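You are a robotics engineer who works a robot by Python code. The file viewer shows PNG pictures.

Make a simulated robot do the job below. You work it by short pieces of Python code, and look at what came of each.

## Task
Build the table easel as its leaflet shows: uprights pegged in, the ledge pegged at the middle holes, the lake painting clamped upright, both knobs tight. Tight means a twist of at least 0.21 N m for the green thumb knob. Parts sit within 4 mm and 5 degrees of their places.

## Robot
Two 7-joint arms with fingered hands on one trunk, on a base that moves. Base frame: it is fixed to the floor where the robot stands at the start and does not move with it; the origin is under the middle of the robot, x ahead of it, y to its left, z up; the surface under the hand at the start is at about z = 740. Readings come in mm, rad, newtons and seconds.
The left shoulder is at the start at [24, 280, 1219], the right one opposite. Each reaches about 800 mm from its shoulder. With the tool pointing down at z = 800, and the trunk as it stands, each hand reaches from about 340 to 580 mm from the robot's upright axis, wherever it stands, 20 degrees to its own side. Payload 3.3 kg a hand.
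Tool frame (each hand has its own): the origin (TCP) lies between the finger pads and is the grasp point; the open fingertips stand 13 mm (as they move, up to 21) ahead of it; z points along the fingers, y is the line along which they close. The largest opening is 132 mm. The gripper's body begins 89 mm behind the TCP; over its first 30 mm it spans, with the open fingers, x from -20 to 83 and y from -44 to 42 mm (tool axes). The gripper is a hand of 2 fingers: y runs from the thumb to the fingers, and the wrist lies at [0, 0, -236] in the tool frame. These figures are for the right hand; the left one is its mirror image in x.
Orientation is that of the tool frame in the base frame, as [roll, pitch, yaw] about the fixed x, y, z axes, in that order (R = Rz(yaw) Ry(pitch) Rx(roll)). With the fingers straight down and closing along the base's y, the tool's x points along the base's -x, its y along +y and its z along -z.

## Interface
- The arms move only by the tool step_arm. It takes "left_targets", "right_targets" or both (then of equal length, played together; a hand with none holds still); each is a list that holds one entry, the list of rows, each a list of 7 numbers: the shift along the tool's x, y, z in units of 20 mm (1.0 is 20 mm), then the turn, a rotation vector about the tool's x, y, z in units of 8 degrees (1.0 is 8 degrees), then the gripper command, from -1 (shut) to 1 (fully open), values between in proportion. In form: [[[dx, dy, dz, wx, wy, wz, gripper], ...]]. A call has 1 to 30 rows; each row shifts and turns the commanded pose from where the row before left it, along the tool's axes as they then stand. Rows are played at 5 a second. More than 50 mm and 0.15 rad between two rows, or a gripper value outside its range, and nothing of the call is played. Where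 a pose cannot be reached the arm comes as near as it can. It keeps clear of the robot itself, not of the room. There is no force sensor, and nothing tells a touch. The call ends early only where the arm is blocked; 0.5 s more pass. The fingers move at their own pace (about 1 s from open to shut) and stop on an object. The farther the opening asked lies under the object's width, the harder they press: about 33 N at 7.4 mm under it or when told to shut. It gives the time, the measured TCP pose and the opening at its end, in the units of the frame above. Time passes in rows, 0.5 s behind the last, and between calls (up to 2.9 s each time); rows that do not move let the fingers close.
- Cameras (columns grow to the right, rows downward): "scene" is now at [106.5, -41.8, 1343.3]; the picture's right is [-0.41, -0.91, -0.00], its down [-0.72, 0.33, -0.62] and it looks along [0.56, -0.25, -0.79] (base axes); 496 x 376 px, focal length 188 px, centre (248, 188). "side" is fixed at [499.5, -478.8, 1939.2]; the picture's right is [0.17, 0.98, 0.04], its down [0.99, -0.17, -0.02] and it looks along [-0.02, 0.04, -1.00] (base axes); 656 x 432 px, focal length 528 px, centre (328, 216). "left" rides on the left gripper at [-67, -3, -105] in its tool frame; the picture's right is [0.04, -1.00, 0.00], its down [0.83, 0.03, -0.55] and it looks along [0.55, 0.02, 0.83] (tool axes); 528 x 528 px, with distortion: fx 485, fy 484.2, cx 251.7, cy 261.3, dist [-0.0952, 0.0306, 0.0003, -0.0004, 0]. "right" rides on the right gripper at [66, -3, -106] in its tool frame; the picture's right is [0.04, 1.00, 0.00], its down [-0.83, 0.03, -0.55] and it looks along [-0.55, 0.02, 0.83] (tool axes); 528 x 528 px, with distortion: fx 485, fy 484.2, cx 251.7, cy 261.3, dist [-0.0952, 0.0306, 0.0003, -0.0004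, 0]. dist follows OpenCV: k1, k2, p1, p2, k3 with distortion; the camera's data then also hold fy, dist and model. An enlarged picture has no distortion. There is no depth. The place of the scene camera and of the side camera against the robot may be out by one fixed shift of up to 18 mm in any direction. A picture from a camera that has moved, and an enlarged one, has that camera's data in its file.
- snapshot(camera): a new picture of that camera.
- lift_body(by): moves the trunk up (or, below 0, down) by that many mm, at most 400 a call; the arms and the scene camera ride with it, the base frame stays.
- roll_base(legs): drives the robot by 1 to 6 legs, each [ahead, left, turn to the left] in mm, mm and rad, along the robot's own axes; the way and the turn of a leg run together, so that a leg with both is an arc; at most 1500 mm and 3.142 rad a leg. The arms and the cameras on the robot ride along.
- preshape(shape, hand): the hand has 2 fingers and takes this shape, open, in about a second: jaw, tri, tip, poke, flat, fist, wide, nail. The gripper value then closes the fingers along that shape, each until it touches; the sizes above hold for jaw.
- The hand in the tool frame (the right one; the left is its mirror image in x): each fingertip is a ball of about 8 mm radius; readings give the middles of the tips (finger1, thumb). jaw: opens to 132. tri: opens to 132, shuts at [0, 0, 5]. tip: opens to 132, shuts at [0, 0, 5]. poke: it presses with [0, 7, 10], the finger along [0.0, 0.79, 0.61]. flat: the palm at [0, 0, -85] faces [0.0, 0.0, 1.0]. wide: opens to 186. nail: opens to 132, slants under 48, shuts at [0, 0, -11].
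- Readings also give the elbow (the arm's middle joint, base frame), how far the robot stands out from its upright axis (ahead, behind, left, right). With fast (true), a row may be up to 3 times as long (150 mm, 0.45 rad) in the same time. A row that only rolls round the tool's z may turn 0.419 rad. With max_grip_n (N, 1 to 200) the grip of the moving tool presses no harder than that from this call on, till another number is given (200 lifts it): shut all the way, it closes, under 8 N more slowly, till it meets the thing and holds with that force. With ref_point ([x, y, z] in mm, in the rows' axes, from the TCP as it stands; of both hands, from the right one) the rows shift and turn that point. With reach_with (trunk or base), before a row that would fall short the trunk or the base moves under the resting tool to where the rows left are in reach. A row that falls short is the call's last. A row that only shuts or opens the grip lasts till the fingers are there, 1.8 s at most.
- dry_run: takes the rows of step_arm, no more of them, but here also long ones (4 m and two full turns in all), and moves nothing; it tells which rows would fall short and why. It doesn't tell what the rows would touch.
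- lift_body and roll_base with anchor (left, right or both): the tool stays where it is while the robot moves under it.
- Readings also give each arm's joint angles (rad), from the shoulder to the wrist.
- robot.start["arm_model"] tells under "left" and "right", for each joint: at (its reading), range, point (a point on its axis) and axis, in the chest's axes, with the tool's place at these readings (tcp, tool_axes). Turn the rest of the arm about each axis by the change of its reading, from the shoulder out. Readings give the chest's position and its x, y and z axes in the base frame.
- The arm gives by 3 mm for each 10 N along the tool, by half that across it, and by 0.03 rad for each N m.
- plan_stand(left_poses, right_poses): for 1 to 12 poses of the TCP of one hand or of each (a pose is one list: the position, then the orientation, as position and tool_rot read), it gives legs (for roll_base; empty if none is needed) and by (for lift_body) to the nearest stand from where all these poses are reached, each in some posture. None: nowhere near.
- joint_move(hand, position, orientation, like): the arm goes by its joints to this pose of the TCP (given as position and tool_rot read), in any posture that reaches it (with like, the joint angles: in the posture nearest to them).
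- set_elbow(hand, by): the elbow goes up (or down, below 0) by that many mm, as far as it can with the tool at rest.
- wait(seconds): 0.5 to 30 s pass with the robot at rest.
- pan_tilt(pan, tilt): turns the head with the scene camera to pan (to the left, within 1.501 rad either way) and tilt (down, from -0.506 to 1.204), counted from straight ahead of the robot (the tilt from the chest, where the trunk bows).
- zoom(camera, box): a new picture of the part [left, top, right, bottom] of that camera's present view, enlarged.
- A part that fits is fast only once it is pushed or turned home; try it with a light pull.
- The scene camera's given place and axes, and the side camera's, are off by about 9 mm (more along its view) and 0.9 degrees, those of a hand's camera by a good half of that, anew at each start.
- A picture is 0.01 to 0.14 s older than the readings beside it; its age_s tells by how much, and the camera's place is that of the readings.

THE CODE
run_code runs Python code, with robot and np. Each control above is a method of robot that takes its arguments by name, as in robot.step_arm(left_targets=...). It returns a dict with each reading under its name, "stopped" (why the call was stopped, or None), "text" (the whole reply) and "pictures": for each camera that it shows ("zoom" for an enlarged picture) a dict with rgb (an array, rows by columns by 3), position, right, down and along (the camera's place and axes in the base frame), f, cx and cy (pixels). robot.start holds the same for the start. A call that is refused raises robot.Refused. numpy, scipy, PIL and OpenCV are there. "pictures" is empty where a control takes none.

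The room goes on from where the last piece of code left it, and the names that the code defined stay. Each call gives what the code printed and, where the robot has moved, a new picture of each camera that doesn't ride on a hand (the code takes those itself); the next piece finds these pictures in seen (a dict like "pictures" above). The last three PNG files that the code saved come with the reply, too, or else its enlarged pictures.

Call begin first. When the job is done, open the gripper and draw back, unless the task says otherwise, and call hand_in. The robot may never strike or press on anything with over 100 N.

Request:
begin()

```text
The code runs in /workdir/runs/start0.
time: 0.0
left_position: [284.0, -11.9, 1069.6]
left_tool_rot: [-3.141, 0.001, -3.14]
left_finger_gap: 131.8
left_shape: jaw
left_fingertips: [[-0.1, 73.8, 5.1], [0.3, -74.9, 5.3]]
left_joint angles: [2.162, -0.182, -1.538, 1.611, -1.461, 0.555, -1.309]
left_elbow: [261.7, 199.1, 1371.5]
right_position: [335.2, -401.9, 1072.9]
right_tool_rot: [-3.14, 0.001, -3.141]
right_finger_gap: 132.0
right_shape: jaw
right_fingertips: [[0.5, 73.9, 5.0], [0.1, -74.2, 4.4]]
right_joint angles: [-0.393, 2.356, 0.515, 1.969, -1.22, 0.623, 0.88]
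right_elbow: [132.3, -476.1, 1407.6]
trunk travel left (down, up): [-500.0, 261.0]
robot x, y, heading: [-1.9, -0.9, 0.003]
stands out: [385.0, 280.0, 338.0, 556.0]
chest position: [8.2, -2.8, 1218.8]
chest axes: [[0.9997, 0.0, -0.0228], [0.0, 1.0, 0.002], [0.0228, -0.002, 0.9997]]
head pan, tilt: [-0.426, 0.902]
at 0 s; pictures: scene, side
```

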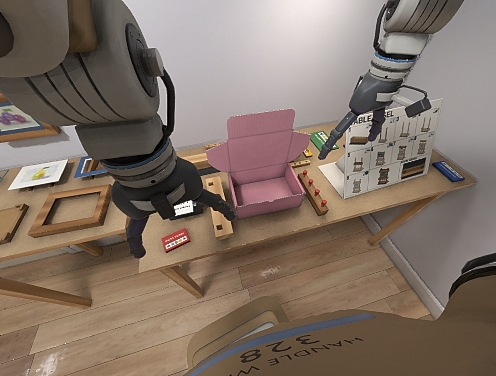

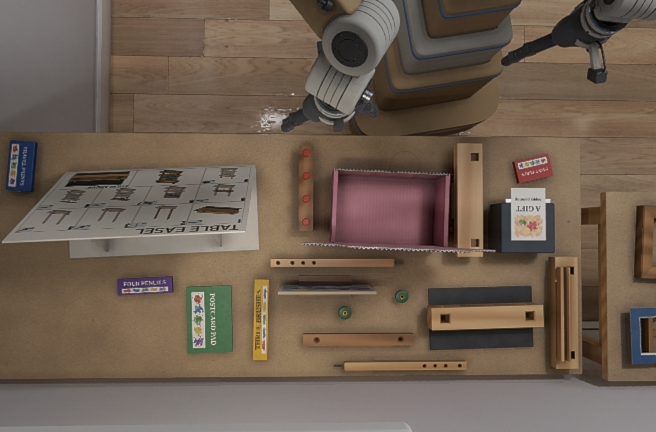

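```python
from PIL import Image
import json
print(robot.start.keys())
print(robot.start["arm_model"])
def save(p,name):
    Image.fromarray(p['rgb']).save(name)
r=robot.zoom(camera='scene',box=[335,90,450,205]); save(r['pictures']['zoom'],'a.png')
print({k:v for k,v in r['pictures']['zoom'].items() if k!='rgb'}, r['pictures']['zoom']['rgb'].shape)
r=robot.zoom(camera='side',box=[0,140,270,270]); save(r['pictures']['zoom'],'b.png')
r=robot.zoom(camera='side',box=[260,230,600,390]); save(r['pictures']['zoom'],'c.png')
print(r['text'])
```

```text
dict_keys(['stopped', 'text', 'time', 'left_position', 'left_tool_rot', 'left_finger_gap', 'left_shape', 'left_fingertips', 'left_joint angles', 'left_elbow', 'right_position', 'right_tool_rot', 'right_finger_gap', 'right_shape', 'right_fingertips', 'right_joint angles', 'right_elbow', 'trunk travel left (down, up)', 'robot x, y, heading', 'stands out', 'chest position', 'chest axes', 'head pan, tilt', 'pictures', 'arm_model'])
{'left': {'at': [2.16211, -0.18134, -1.53851, 1.61007, -1.46102, 0.55467, -1.30882], 'range': [[-1.15192, 2.96706], [-0.40143, 2.56563], [-2.56563, 2.56563], [0.03491, 2.51327], [-1.46608, 1.46608], [-2.00713, 2.00713], [-3.00197, 3.00197]], 'point': [[16.2, 216.6, 0.5], [16.2, 282.7, 0.3], [87.4, 267.0, 48.5], [248.7, 202.7, 158.8], [232.1, 3.3, 155.8], [269.6, -6.6, 96.6], [271.0, -6.8, 41.6]], 'axis': [[0.0, -1.0, 0.002], [-0.5601, 0.0017, 0.8284], [-0.8148, 0.1792, -0.5513], [0.555, -0.0335, -0.8312], [-0.8076, 0.2178, -0.548], [0.2589, 0.9659, 0.0022], [-0.0251, 0.0044, 0.9997]], 'slides': [False, False, False, False, False, False, False], 'tcp': [275.6, -7.6, -139.7], 'tool_axes': [[-0.9997, -0.0001, -0.0251], [0.0, 1.0, -0.0044], [0.0251, -0.0044, -0.9997]]}, 'right': {'at': [-0.392, 2.35654, 0.5147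, 1.96856, -1.21964, 0.62396, 0.88017], 'range': [[-1.15192, 2.96706], [-0.40143, 2.56563], [-2.56563, 2.56563], [0.03491, 2.51327], [-1.46608, 1.46608], [-2.00713, 2.00713], [-3.00197, 3.00197]], 'point': [[16.2, -211.7, 1.3], [16.2, -277.8, 1.5], [39.6, -339.4, 58.8], [120.8, -473.4, 192.2], [288.6, -370.3, 157.4], [321.9, -396.8, 100.8], [323.3, -397.0, 45.8]], 'axis': [[0.0, -1.0, 0.002], [-0.9254, 0.0008, 0.3791], [0.2681, -0.7055, 0.656], [-0.2222, 0.6173, 0.7547], [0.6103, -0.5155, 0.6014], [0.6375, 0.7704, 0.0134], [0.0251, -0.0033, -0.9997]], 'slides': [False, False, False, False, False, False, False], 'tcp': [327.8, -397.6, -135.5], 'tool_axes': [[-0.9997, 0.0007, -0.0251], [0.0008, 1.0, -0.0033], [0.0251, -0.0033, -0.9997]]}}
{'position': array([ 106.5,  -41.8, 1343.3]), 'right': array([-4.136e-01, -9.105e-01, -5.000e-04]), 'down': array([-0.7164,  0.3258, -0.617 ]), 'along': array([ 0.5619, -0.2548, -0.787 ]), 'f': 615.4, 'cx': -224.5, 'cy': 320.4, 'age_s': 0.042} (376, 496, 3)
1.93 times; it has an f, cx and cy of its own
at 0 s; pictures: a.png, b.png, c.png
```

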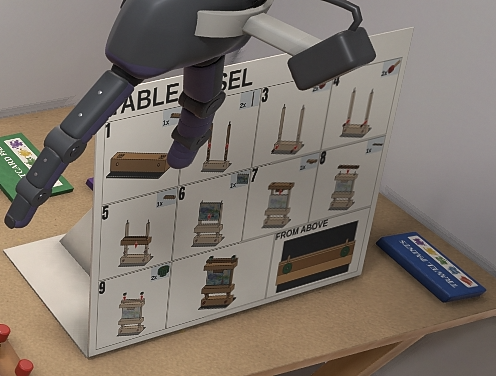

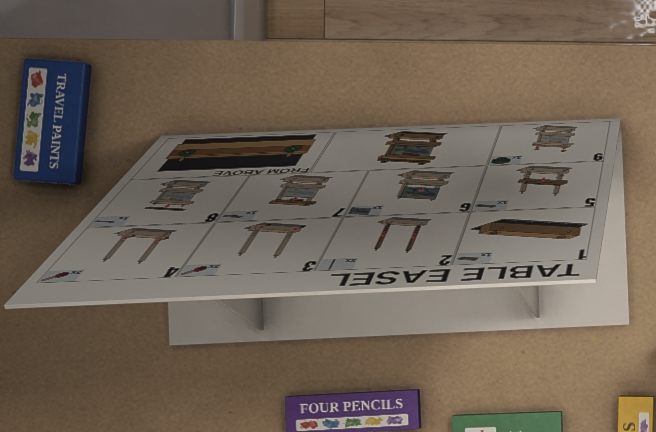

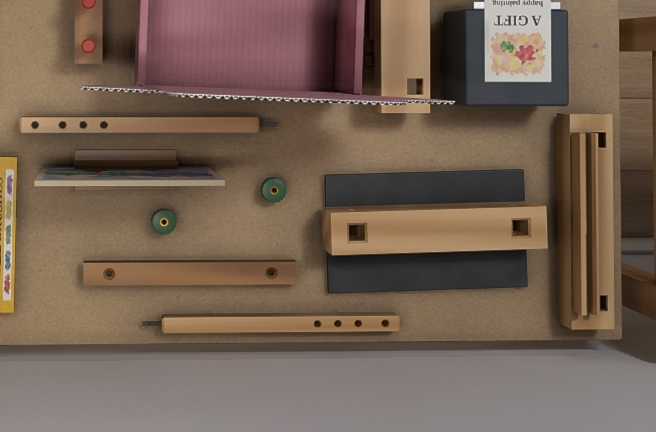

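```python
def Z(cam,box,name=None,up=1):
    r=robot.zoom(camera=cam,box=[float(b) for b in box]); p=r['pictures']['zoom']
    if name:
        im=Image.fromarray(p['rgb'])
        if up!=1: im=im.resize((int(im.width*up),int(im.height*up)),Image.LANCZOS)
        im.save(name)
    return p
Z('scene',[352,115,402,153],'a.png',2)
Z('scene',[352,145,402,183],'b.png',2)
Z('scene',[385,100,440,142],'c.png',2)
```

```text
at 0 s; pictures: a.png, b.png, c.png
```

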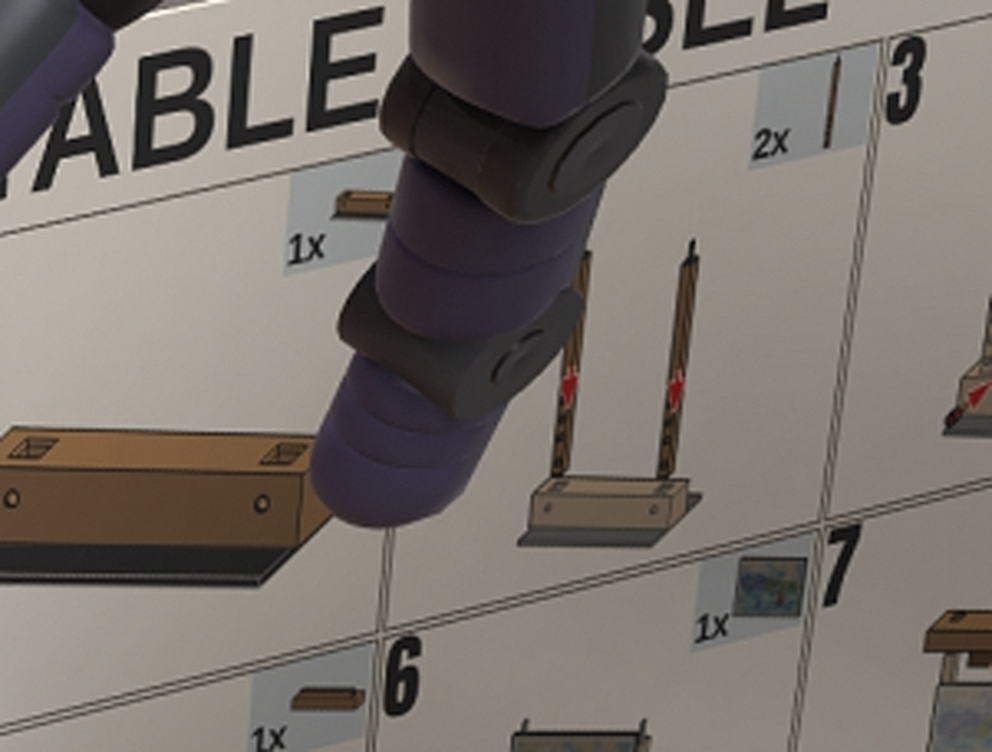

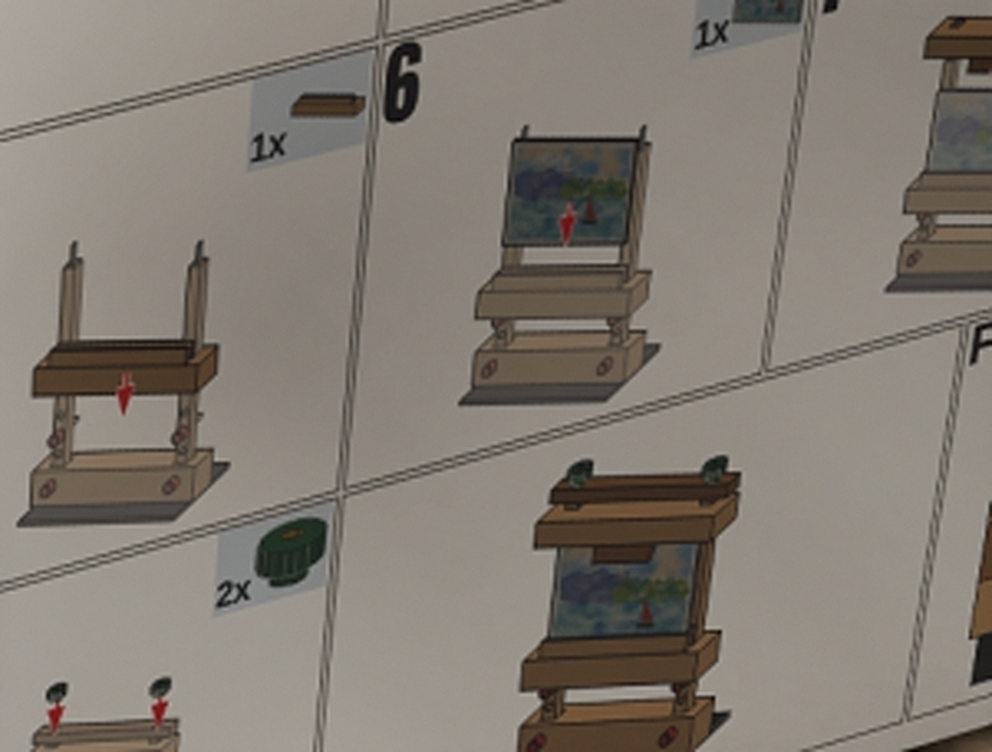

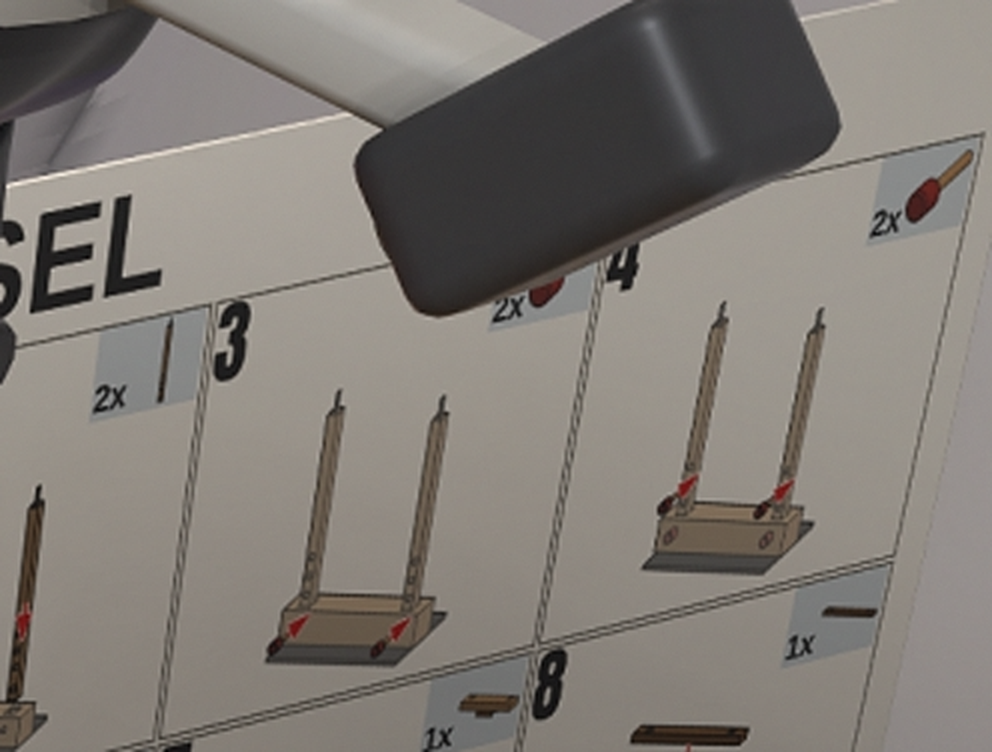

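```python
Z('scene',[385,130,435,168],'a.png',2)
Z('scene',[345,160,395,200],'b.png',2)
Z('scene',[385,152,435,190],'c.png',2)
```

```text
at 0 s; pictures: a.png, b.png, c.png
```

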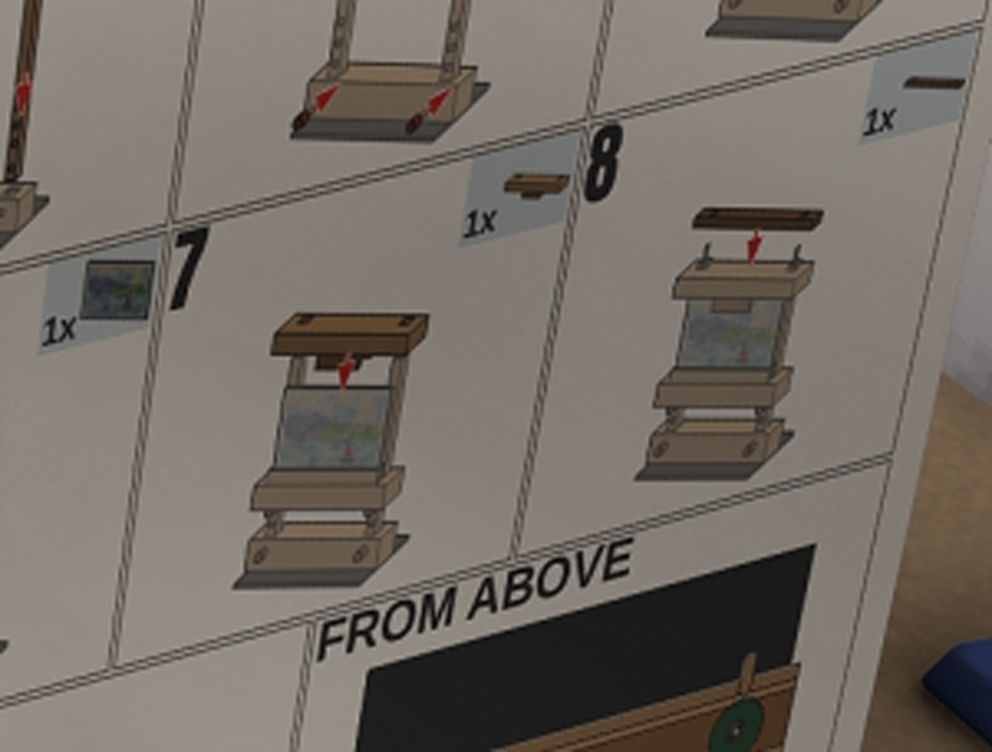

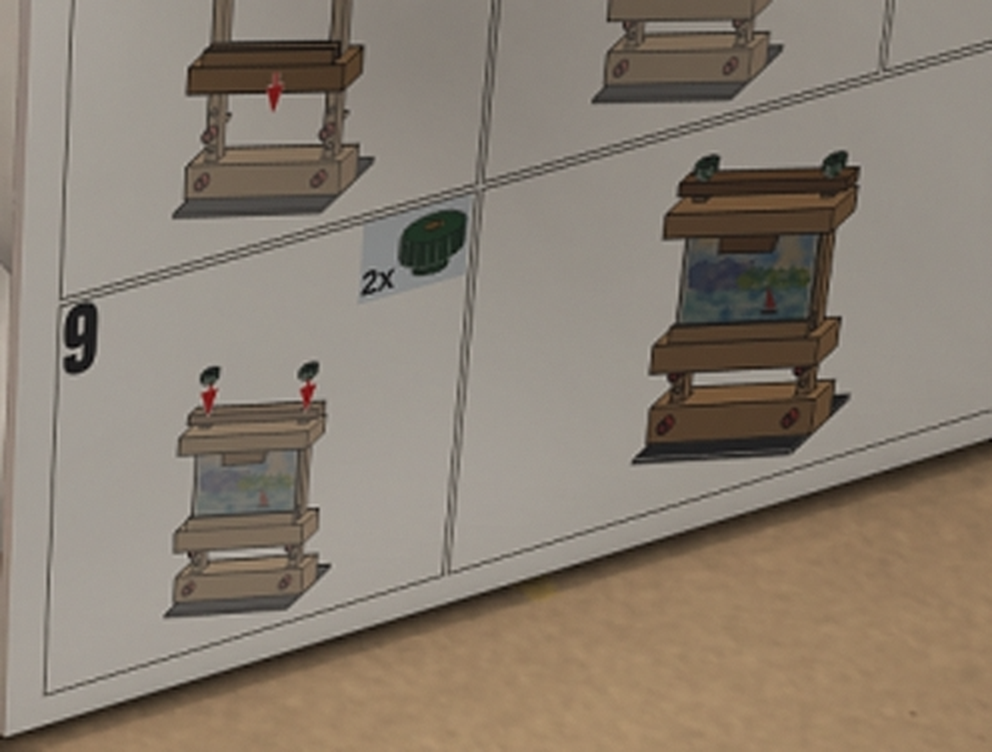

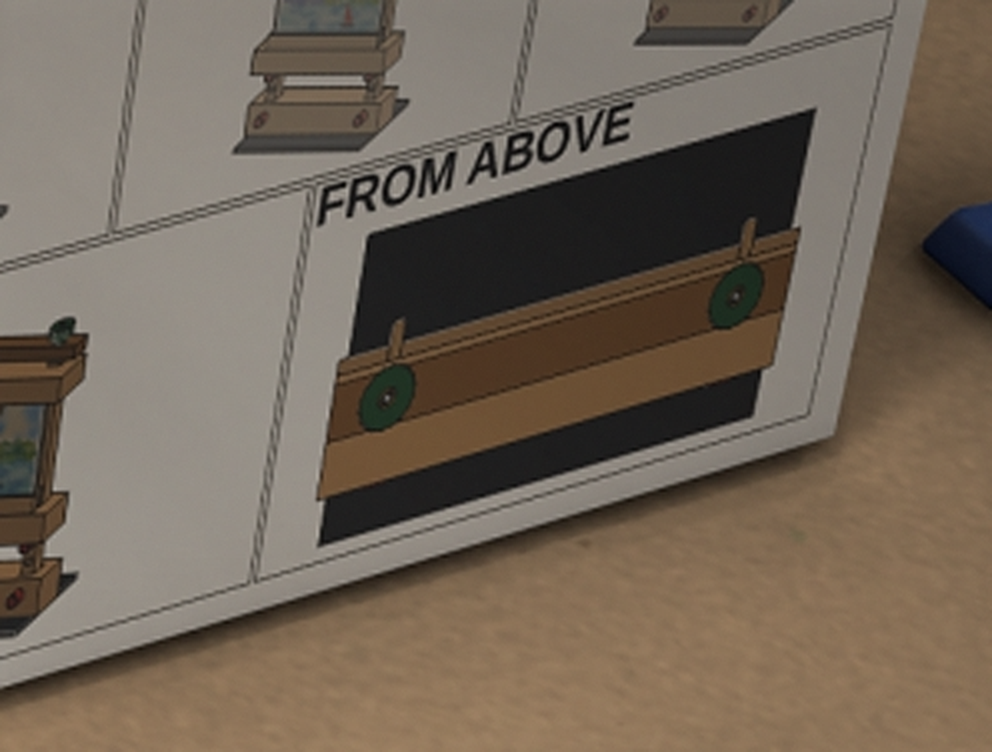

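```python
Z('side',[420,255,590,375],'a.png',1.5)
Z('side',[260,250,430,380],'b.png',1.5)
Z('side',[280,130,520,270],'c.png',1.5)
```

```text
at 0 s; pictures: a.png, b.png, c.png
```

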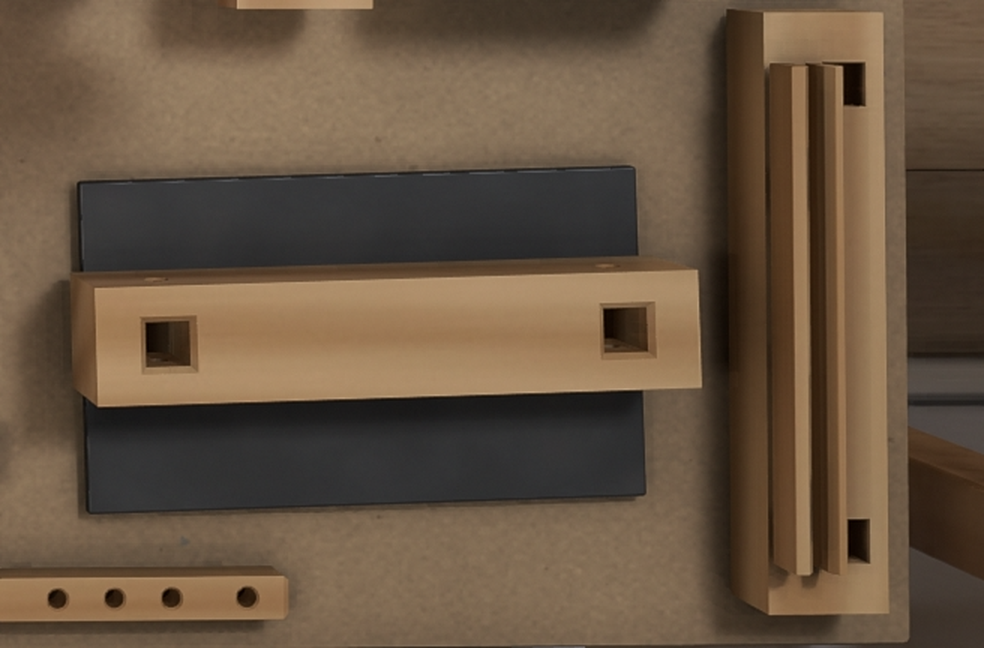

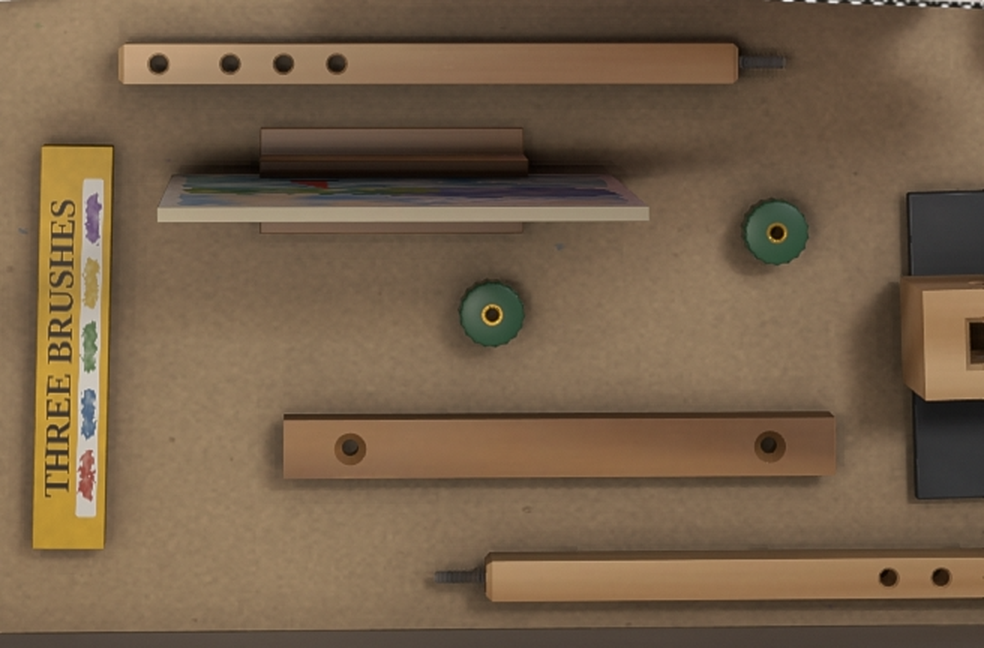

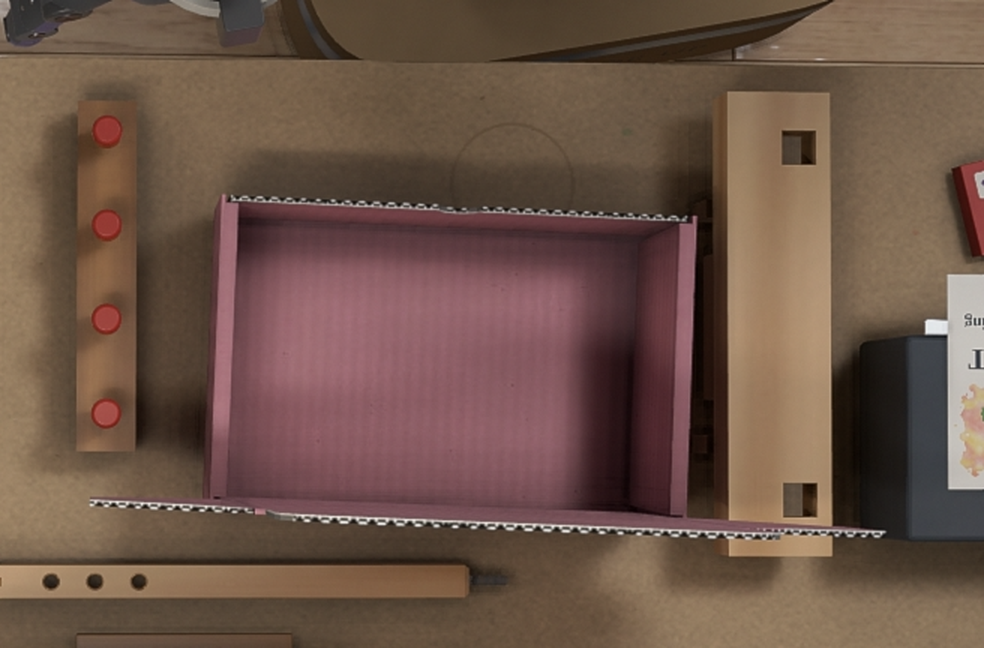

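```python
from scipy.spatial.transform import Rotation as Rot
np.set_printoptions(precision=1,suppress=True,linewidth=150)
def ray(p,u,v):
    d=p['along']+p['right']*(u-p['cx'])/p['f']+p['down']*(v-p['cy'])/p['f']
    return d/np.linalg.norm(d)
def hit(p,u,v,z):
    d=ray(p,u,v); return p['position']+d*(z-p['position'][2])/d[2]
S=robot.start['pictures']['side']
print({k:v for k,v in S.items() if k!='rgb'})
print(S['right'].tolist(),S['down'].tolist(),S['along'].tolist())
for n,(u,v,z) in dict(tbl_tl=(0,133,740),tbl_tr=(580,137,740),tbl_br=(581,373,740),tbl_bl=(0,378,740),
  baseholeL=(449,314.5,800),baseholeR=(528.5,312,800),up1_foot=(271,263,760),up1_top=(394,263,760),up2_foot=(467,366,760),up2_top=(344,366,760),
  peg1=(306,153,790),peg4=(306,223,790),knob1=(345,312,765),knob2=(402,296,765),barL=(316,339,750),barR=(402,339,750),paintL=(279,292,900),paintR=(376,292,900),
  ledge1=(568,270,790),ledge2=(568,356,790),clamp1=(475,156,790),clamp2=(475,242,790),boxTL=(334,170,820),boxTR=(450,176,820),lidL=(304,244,980),lidR=(494,251,980)).items():
    print(n,hit(S,u,v,z))
```

```text
{'position': array([ 499.5, -478.8, 1939.2]), 'right': array([0.2, 1. , 0. ]), 'down': array([ 1. , -0.2, -0. ]), 'along': array([-0.,  0., -1.]), 'f': 528.0, 'cx': 328.0, 'cy': 216.0, 'age_s': 0.033}
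[0.1706, 0.9847, 0.0369] [0.9852, -0.1698, -0.0236] [-0.0169, 0.0403, -0.999]
tbl_tl [  172.4 -1120.3   740. ]
tbl_tr [397.9 178.1 740. ]
tbl_br [933.6  81.3 740. ]
tbl_bl [  708.5 -1205.3   740. ]
baseholeL [ 735.4 -210.5  800. ]
baseholeR [760.9 -37.4 800. ]
up1_foot [ 561. -574.  760.]
up1_top [ 608.5 -303.3  760. ]
up2_foot [ 864.  -181.3  760. ]
up2_top [ 814.3 -453.1  760. ]
peg1 [ 336.4 -456.3  790. ]
peg4 [ 486.9 -482.2  790. ]
knob1 [ 696.  -430.6  765. ]
knob2 [ 683.5 -299.2  765. ]
barL [ 746.4 -504.4  750. ]
barR [ 781.  -313.7  750. ]
paintL [ 612.2 -556.8  900. ]
paintR [ 645.6 -369.2  900. ]
ledge1 [687.9  70.4 790. ]
ledge2 [873.7  36.1 790. ]
clamp1 [404.7 -89.8 790. ]
clamp2 [ 591.3 -123.5  790. ]
boxTL [ 386.3 -404.4  820. ]
boxTR [ 440.5 -161.1  820. ]
lidL [ 525.9 -491.7  980. ]
lidR [ 598.5 -150.4  980. ]
at 0 s; pictures: none, as the robot has not moved
```

```python
import time
Z('side',[280,0,656,200],'a.png',1.5)
Z('scene',[0,100,250,290],'b.png',2)
Z('scene',[120,200,400,376],'c.png',2)
r=robot.snapshot(camera='left'); print(r['text']); print({k:v for k,v in r['pictures']['left'].items() if k!='rgb'})
```

```text
taken
{'position': array([ 350.9,  -15. , 1175.7]), 'right': array([-0., -1.,  0.]), 'down': array([-0.8,  0. ,  0.6]), 'along': array([-0.6,  0. , -0.8]), 'f': 485.0, 'cx': 251.7, 'cy': 261.3, 'fy': 484.2, 'dist': array([-0.1,  0. ,  0. , -0. ,  0. ]), 'model': 'radial', 'age_s': 0.021}
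at 0 s; pictures: a.png, b.png, c.png
```

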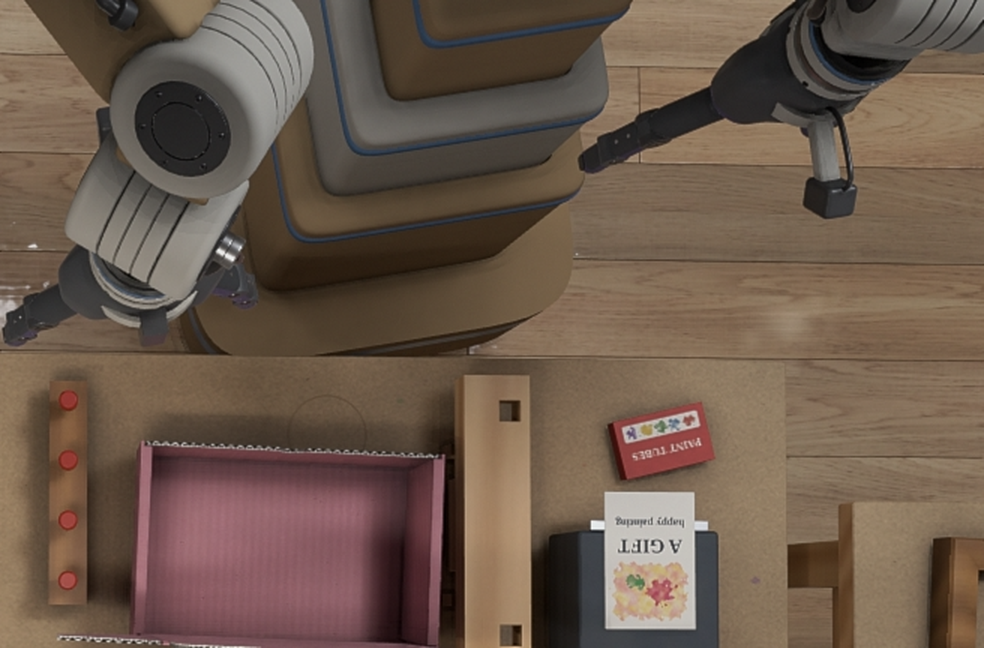

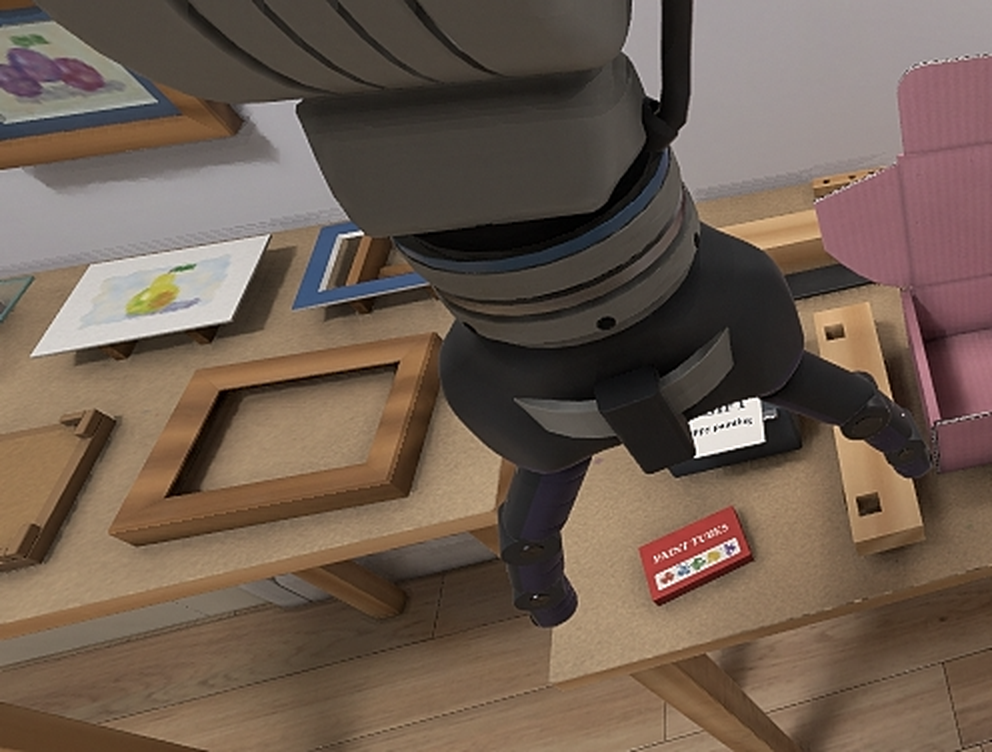

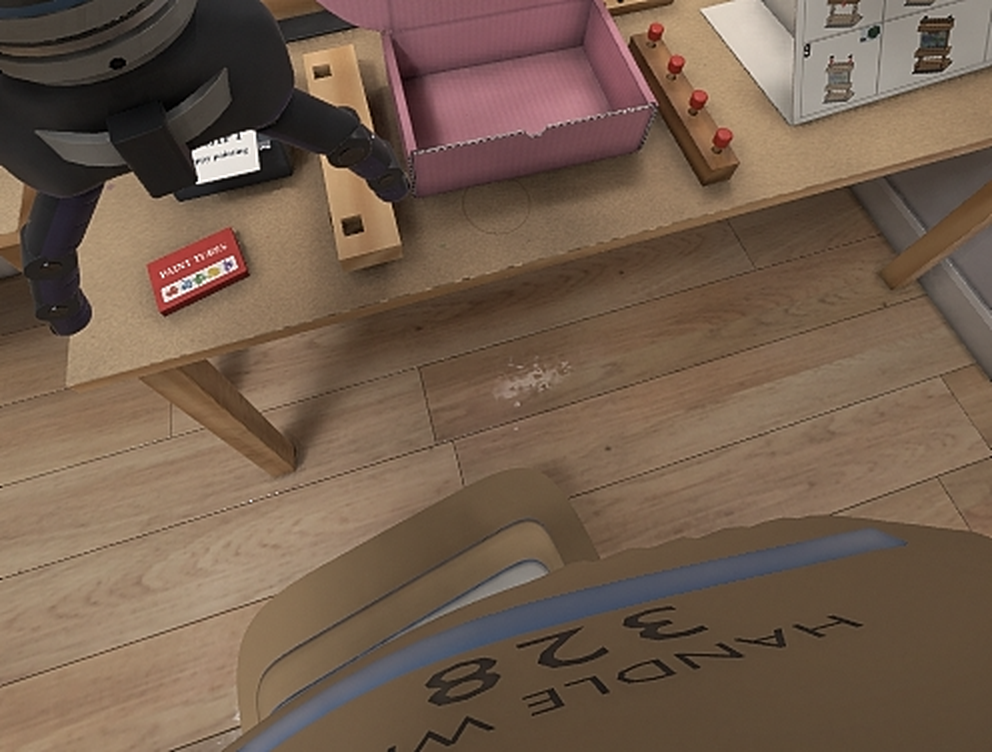

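```python
import cv2
ang=np.arctan2(-0.1698,0.9852)
TU=np.array([np.cos(ang),np.sin(ang),0]); TV=np.array([-np.sin(ang),np.cos(ang),0]); TZ=np.array([0,0,1.])
RT=np.stack([TU,TV,TZ],1)   # table->base
def t2b(p): return RT@np.array(p,float)
def b2t(p): return RT.T@np.array(p,float)
def tri(rays):
    A=np.zeros((3,3));b=np.zeros(3)
    for o,d in rays:
        M=np.eye(3)-np.outer(d,d);A+=M;b+=M@o
    x=np.linalg.solve(A,b)
    return x,[float(np.linalg.norm(np.cross(x-o,d))) for o,d in rays]
pa=Z('scene',[190,90,340,230],'a.png',2)
pb=Z('side',[560,150,656,400],'b.png',2)
C=robot.start['pictures']['scene']
def T2(a,b):
    x,e=tri([(C['position'],ray(C,*a)),(S['position'],ray(S,*b))]); return b2t(x),np.round(e,1)
print('leaflet top left',T2((346.5,113),(246,255.5)))
print('leaflet top right',T2((443,98.5),(2,242)))
print('leaflet bottom left',T2((344.5,199),(255,165)))
print('table corner',T2((138.5,273),(580,137)))
print('peg1',T2((323.5,203),(306,153)))
```

```text
leaflet top left (array([ 617.8, -503.1,  989.3]), array([6., 6.]))
leaflet top right (array([ 602.3, -918.1,  993.9]), array([7., 7.]))
leaflet bottom left (array([ 429.5, -508.3,  721.9]), array([2.6, 2.6]))
table corner (array([354. , 273.1, 695.3]), array([5.8, 5.8]))
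peg1 (array([ 408.7, -389.7,  767.7]), array([4.1, 4.1]))
at 0 s; pictures: a.png, b.png
```

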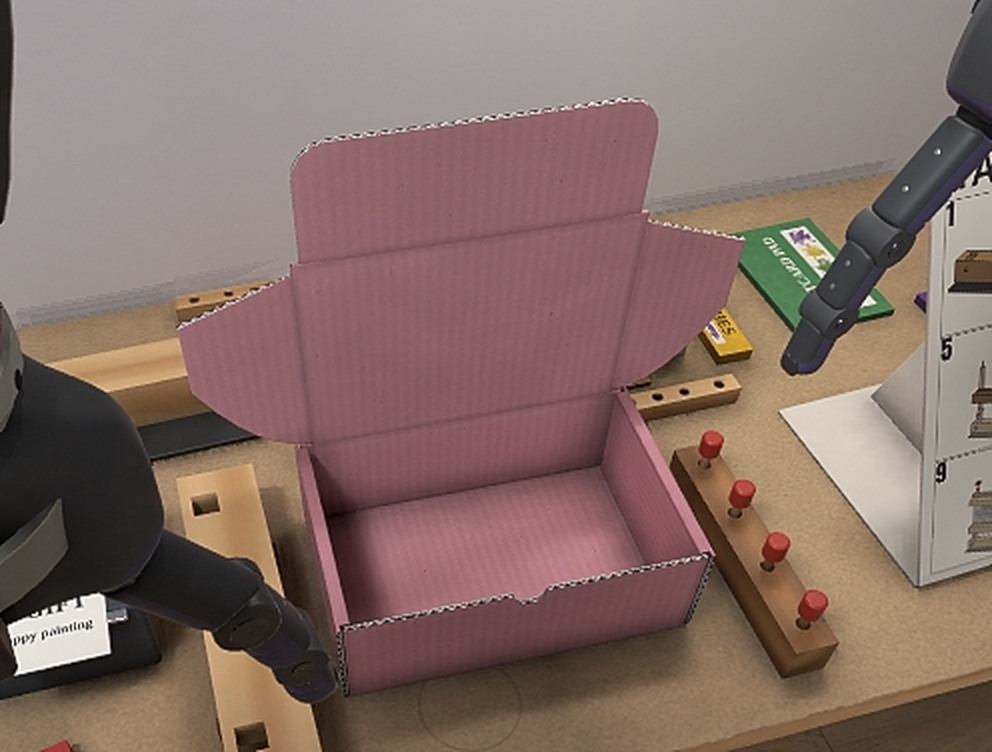

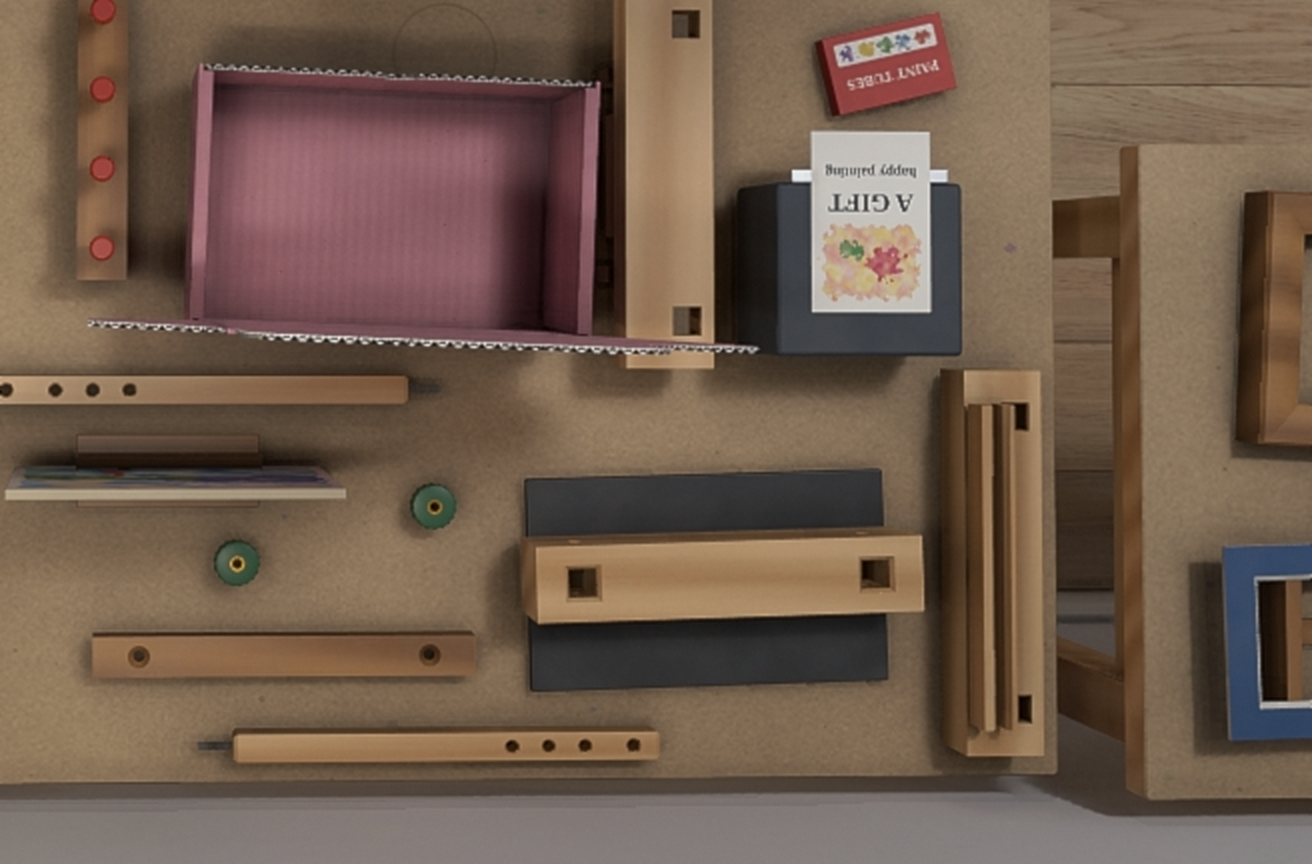

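```python
from scipy.optimize import least_squares
AM=robot.start['arm_model']
ST={'r':robot.start}
def upd(r):
    if 'left_position' in r: ST['r']=r
    return r
def Rrpy(rpy): return Rot.from_euler('xyz',rpy).as_matrix()
def rpy(R): return Rot.from_matrix(R).as_euler('xyz').tolist()
def rv(v): return Rot.from_rotvec(np.array(v,float)).as_matrix()
def lg(R): return Rot.from_matrix(R).as_rotvec()
def pose(h,r=None):
    r=r or ST['r']; return np.array(r[h+'_position'],float),Rrpy(r[h+'_tool_rot'])
def tpose(h,r=None):
    p,R=pose(h,r); return RT.T@p,RT.T@R
def chest(r=None):
    r=r or ST['r']; return np.array(r['chest position'],float),np.array(r['chest axes'],float).T
def rod(a,t):
    K=np.array([[0,-a[2],a[1]],[a[2],0,-a[0]],[-a[1],a[0],0]]); return np.eye(3)+np.sin(t)*K+(1-np.cos(t))*K@K
AMn={h:dict(at=np.array(m['at']),rng=np.array(m['range']),pt=np.array(m['point']),ax=np.array(m['axis'])/np.linalg.norm(m['axis'],axis=1)[:,None],tcp=np.array(m['tcp']),R=Rot.from_matrix(np.array(m['tool_axes']).T).as_matrix()) for h,m in AM.items()}
def fk(h,q,full=False):
    m=AMn[h];R=np.eye(3);t=np.zeros(3);P=[];A=[]
    for i in range(7):
        P.append(R@m['pt'][i]+t);A.append(R@m['ax'][i])
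        Ri=rod(m['ax'][i],q[i]-m['at'][i]); ti=m['pt'][i]-Ri@m['pt'][i]
        t=R@ti+t;R=R@Ri
    p=R@m['tcp']+t;Rt=R@m['R']
    return (p,Rt,np.array(P),np.array(A)) if full else (p,Rt)
def ik(h,p,R,q0,iters=60):
    m=AMn[h];q=np.array(q0,float);lo=m['rng'][:,0]+0.03;hi=m['rng'][:,1]-0.03
    for it in range(iters):
        pp,RR,P,A=fk(h,q,True)
        e=np.r_[p-pp,300*lg(R@RR.T)]
        if np.linalg.norm(e)<0.2: break
        J=np.r_[np.cross(A,pp-P).T,300*A.T]
        free=np.ones(7,bool)
        for k in range(3):
            Jf=J*free
            dq=Jf.T@np.linalg.solve(Jf@Jf.T+100*np.eye(6),e)
            bad=((q<=lo+1e-6)&(dq<0))|((q>=hi-1e-6)&(dq>0))
            if not bad.any(): break
            free&=~bad
        n=np.abs(dq).max()
        if n>0.4: dq*=0.4/n
        q=np.clip(q+dq,lo,hi)
    return q,float(np.linalg.norm(e))
for h in ('left','right'):
    p,R=fk(h,ST['r'][h+'_joint angles']);c,Rc=chest();print(c+Rc@p,pose(h)[0],lg(Rc@R@pose(h)[1].T)*1000)
    print(np.linalg.norm(np.diff(np.r_[AMn[h]['pt'],[AMn[h]['tcp']]],axis=0),axis=1))
    print(fk(h,np.zeros(7),True))
r=robot.dry_run(left_targets=[[[0,0,-3,0,0,0,1]]]);print(r)
```

```text
[ 280.   -10.2 1072.7] [ 284.   -11.9 1069.6] [-1.3 -0.8 -3.3]
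[ 66.1  87.4 205.7 200.1  70.8  55.  181.4]
(array([  18.7,  281. , -796. ]), array([[-0.,  1.,  0.],
       [ 1.,  0., -0.],
       [-0.,  0., -1.]]), array([[  16.2,  216.6,    0.5],
       [  16.1,  282.7,    0.4],
       [  16.4,  282.5,  -87. ],
       [  45.4,  282.1, -290.7],
       [  17.6,  281.7, -488.9],
       [  17.9,  281.6, -559.6],
       [  18.1,  281.4, -614.6]]), array([[ 0., -1.,  0.],
       [ 1.,  0.,  0.],
       [-0.,  0.,  1.],
       [ 0., -1.,  0.],
       [ 1.,  0.,  0.],
       [ 0., -1.,  0.],
       [-0.,  0.,  1.]]))
[ 332.7 -400.2 1074.7] [ 335.2 -401.9 1072.9] [-0.1 -0.8 -1.1]
[ 66.1  87.3 205.8 200.   70.8  55.  181.4]
(array([  18.7, -279.5, -794.8]), array([[-0.,  1.,  0.],
       [ 1.,  0., -0.],
       [-0.,  0., -1.]]), array([[  16.2, -211.7,    1.3],
       [  16.2, -277.8,    1.5],
       [  16.4, -278. ,  -85.8],
       [  45.4, -278.3, -289.6],
       [  17.7, -278.8, -487.6],
       [  18. , -279. , -558.4],
       [  18.1, -279.1, -613.5]]), array([[ 0., -1.,  0.],
       [-1.,  0., -0.],
       [ 0., -0., -1.],
       [ 0., -1.,  0.],
       [-1., -0., -0.],
       [ 0., -1.,  0.],
       [ 0., -0., -1.]]))
{'stopped': None, 'text': 'every row is in reach\nleft fingertips at the last pose, as now bent (base frame): [[282.0, 63.0, 1126.0], [282.0, -86.0, 1127.0]]', 'every row is in reach': '', 'left fingertips at the last pose, as now bent (base frame)': [[282.0, 63.0, 1126.0], [282.0, -86.0, 1127.0]], 'pictures': {}}
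at 0 s; pictures: scene, side
```

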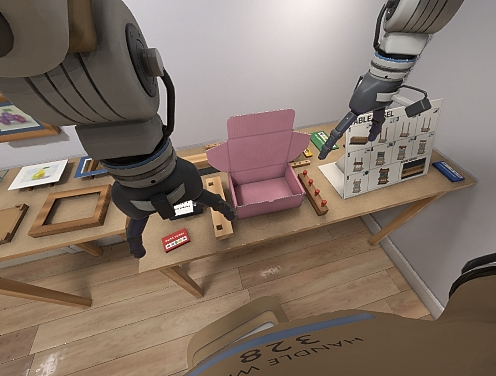

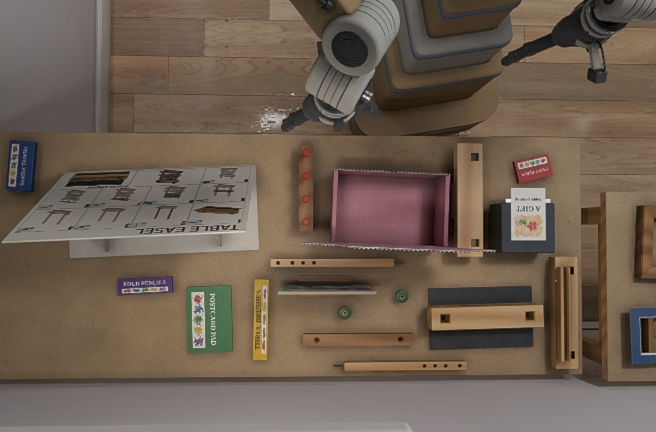

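```python
CMD={}
def sync(h=None):
    for k in ([h] if h else ['left','right']): CMD[k]=tpose(k)
GR={'left':1.0,'right':1.0}
def rob():
    x,y,th=ST['r']['robot x, y, heading']; p=b2t([x,y,0]); return np.array([p[0],p[1],np.degrees(th-ang)])
def show(h=None):
    r=ST['r']
    for k in ([h] if h else ['left','right']):
        p,R=tpose(k)
        s=''
        if k in CMD: s=' err %s rot(mrad) %s'%(p-CMD[k][0],lg(R@CMD[k][1].T)*1000)
        print(k,p,'z',np.round(R[:,2],2).tolist(),'y',np.round(R[:,1],2).tolist(),'gap',r[k+'_finger_gap'],s,'\n   q',np.round(r[k+'_joint angles'],2).tolist(),'elb',b2t(r[k+'_elbow']))
    print('robot',rob(),'chest z',r['chest position'][2],'t',r['time'],'stopped',r['stopped'])
PICS=[]
def snap(h,name=None,up=1):
    r=robot.snapshot(camera=h);p=r['pictures'][h]
    p['hand']=h
    if h in('left','right'): p['tp']=tpose(h)
    p['id']=len(PICS);PICS.append(p)
    if name:
        im=Image.fromarray(p['rgb'])
        if up!=1: im=im.resize((int(im.width*up),int(im.height*up)),Image.LANCZOS)
        im.save(name)
    return p
r=upd(robot.lift_body(by=80));print(r['text']);sync();show()
snap('left','a.png',1.5);snap('right','b.png',1.5)
print('leg foot',b2t(hit(C,203,297,0)),b2t(hit(C,372,245,0)))
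```

```text
time: 1.5
left_position: [285.2, -12.9, 1149.3]
left_tool_rot: [-3.141, -0.001, -3.14]
left_finger_gap: 131.8
left_shape: jaw
left_fingertips: [[-0.1, 73.8, 5.1], [0.3, -74.9, 5.3]]
left_joint angles: [2.147, -0.185, -1.543, 1.593, -1.466, 0.553, -1.325]
left_elbow: [256.8, 203.2, 1451.4]
right_position: [336.3, -401.8, 1151.2]
right_tool_rot: [3.14, -0.003, 3.138]
right_finger_gap: 132.0
right_shape: jaw
right_fingertips: [[0.5, 73.9, 5.0], [0.1, -74.2, 4.4]]
right_joint angles: [-0.351, 2.45, 0.358, 1.974, -1.049, 0.665, 0.915]
right_elbow: [126.8, -457.5, 1505.3]
trunk travel left (down, up): [-580.0, 181.0]
robot x, y, heading: [-1.9, -0.9, 0.003]
stands out: [386.0, 280.0, 338.0, 536.0]
chest position: [5.6, -2.1, 1298.4]
chest axes: [[0.9999, 0.0, -0.0101], [0.0, 1.0, 0.0021], [0.0101, -0.0021, 0.9999]]
head pan, tilt: [-0.426, 0.902]
left [ 283.2   35.7 1149.3] z [-0.0, -0.0, -1.0] y [-0.17, 0.99, -0.0] gap 131.8  err [0. 0. 0.] rot(mrad) [0. 0. 0.] 
   q [2.15, -0.18, -1.54, 1.59, -1.47, 0.55, -1.32] elb [ 218.6  243.9 1451.4]
right [ 399.7 -338.8 1151.2] z [-0.0, 0.0, -1.0] y [-0.17, 0.99, 0.0] gap 132.0  err [0. 0. 0.] rot(mrad) [0. 0. 0.] 
   q [-0.35, 2.45, 0.36, 1.97, -1.05, 0.66, 0.92] elb [ 202.7 -429.3 1505.3]
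robot [-1.7 -1.2 10. ] chest z 1298.4 t 1.5 stopped None
leg foot [366.3 201.3   0. ] [  387.5 -1033.5     0. ]
at 2 s; pictures: scene, side, a.png, b.png
```

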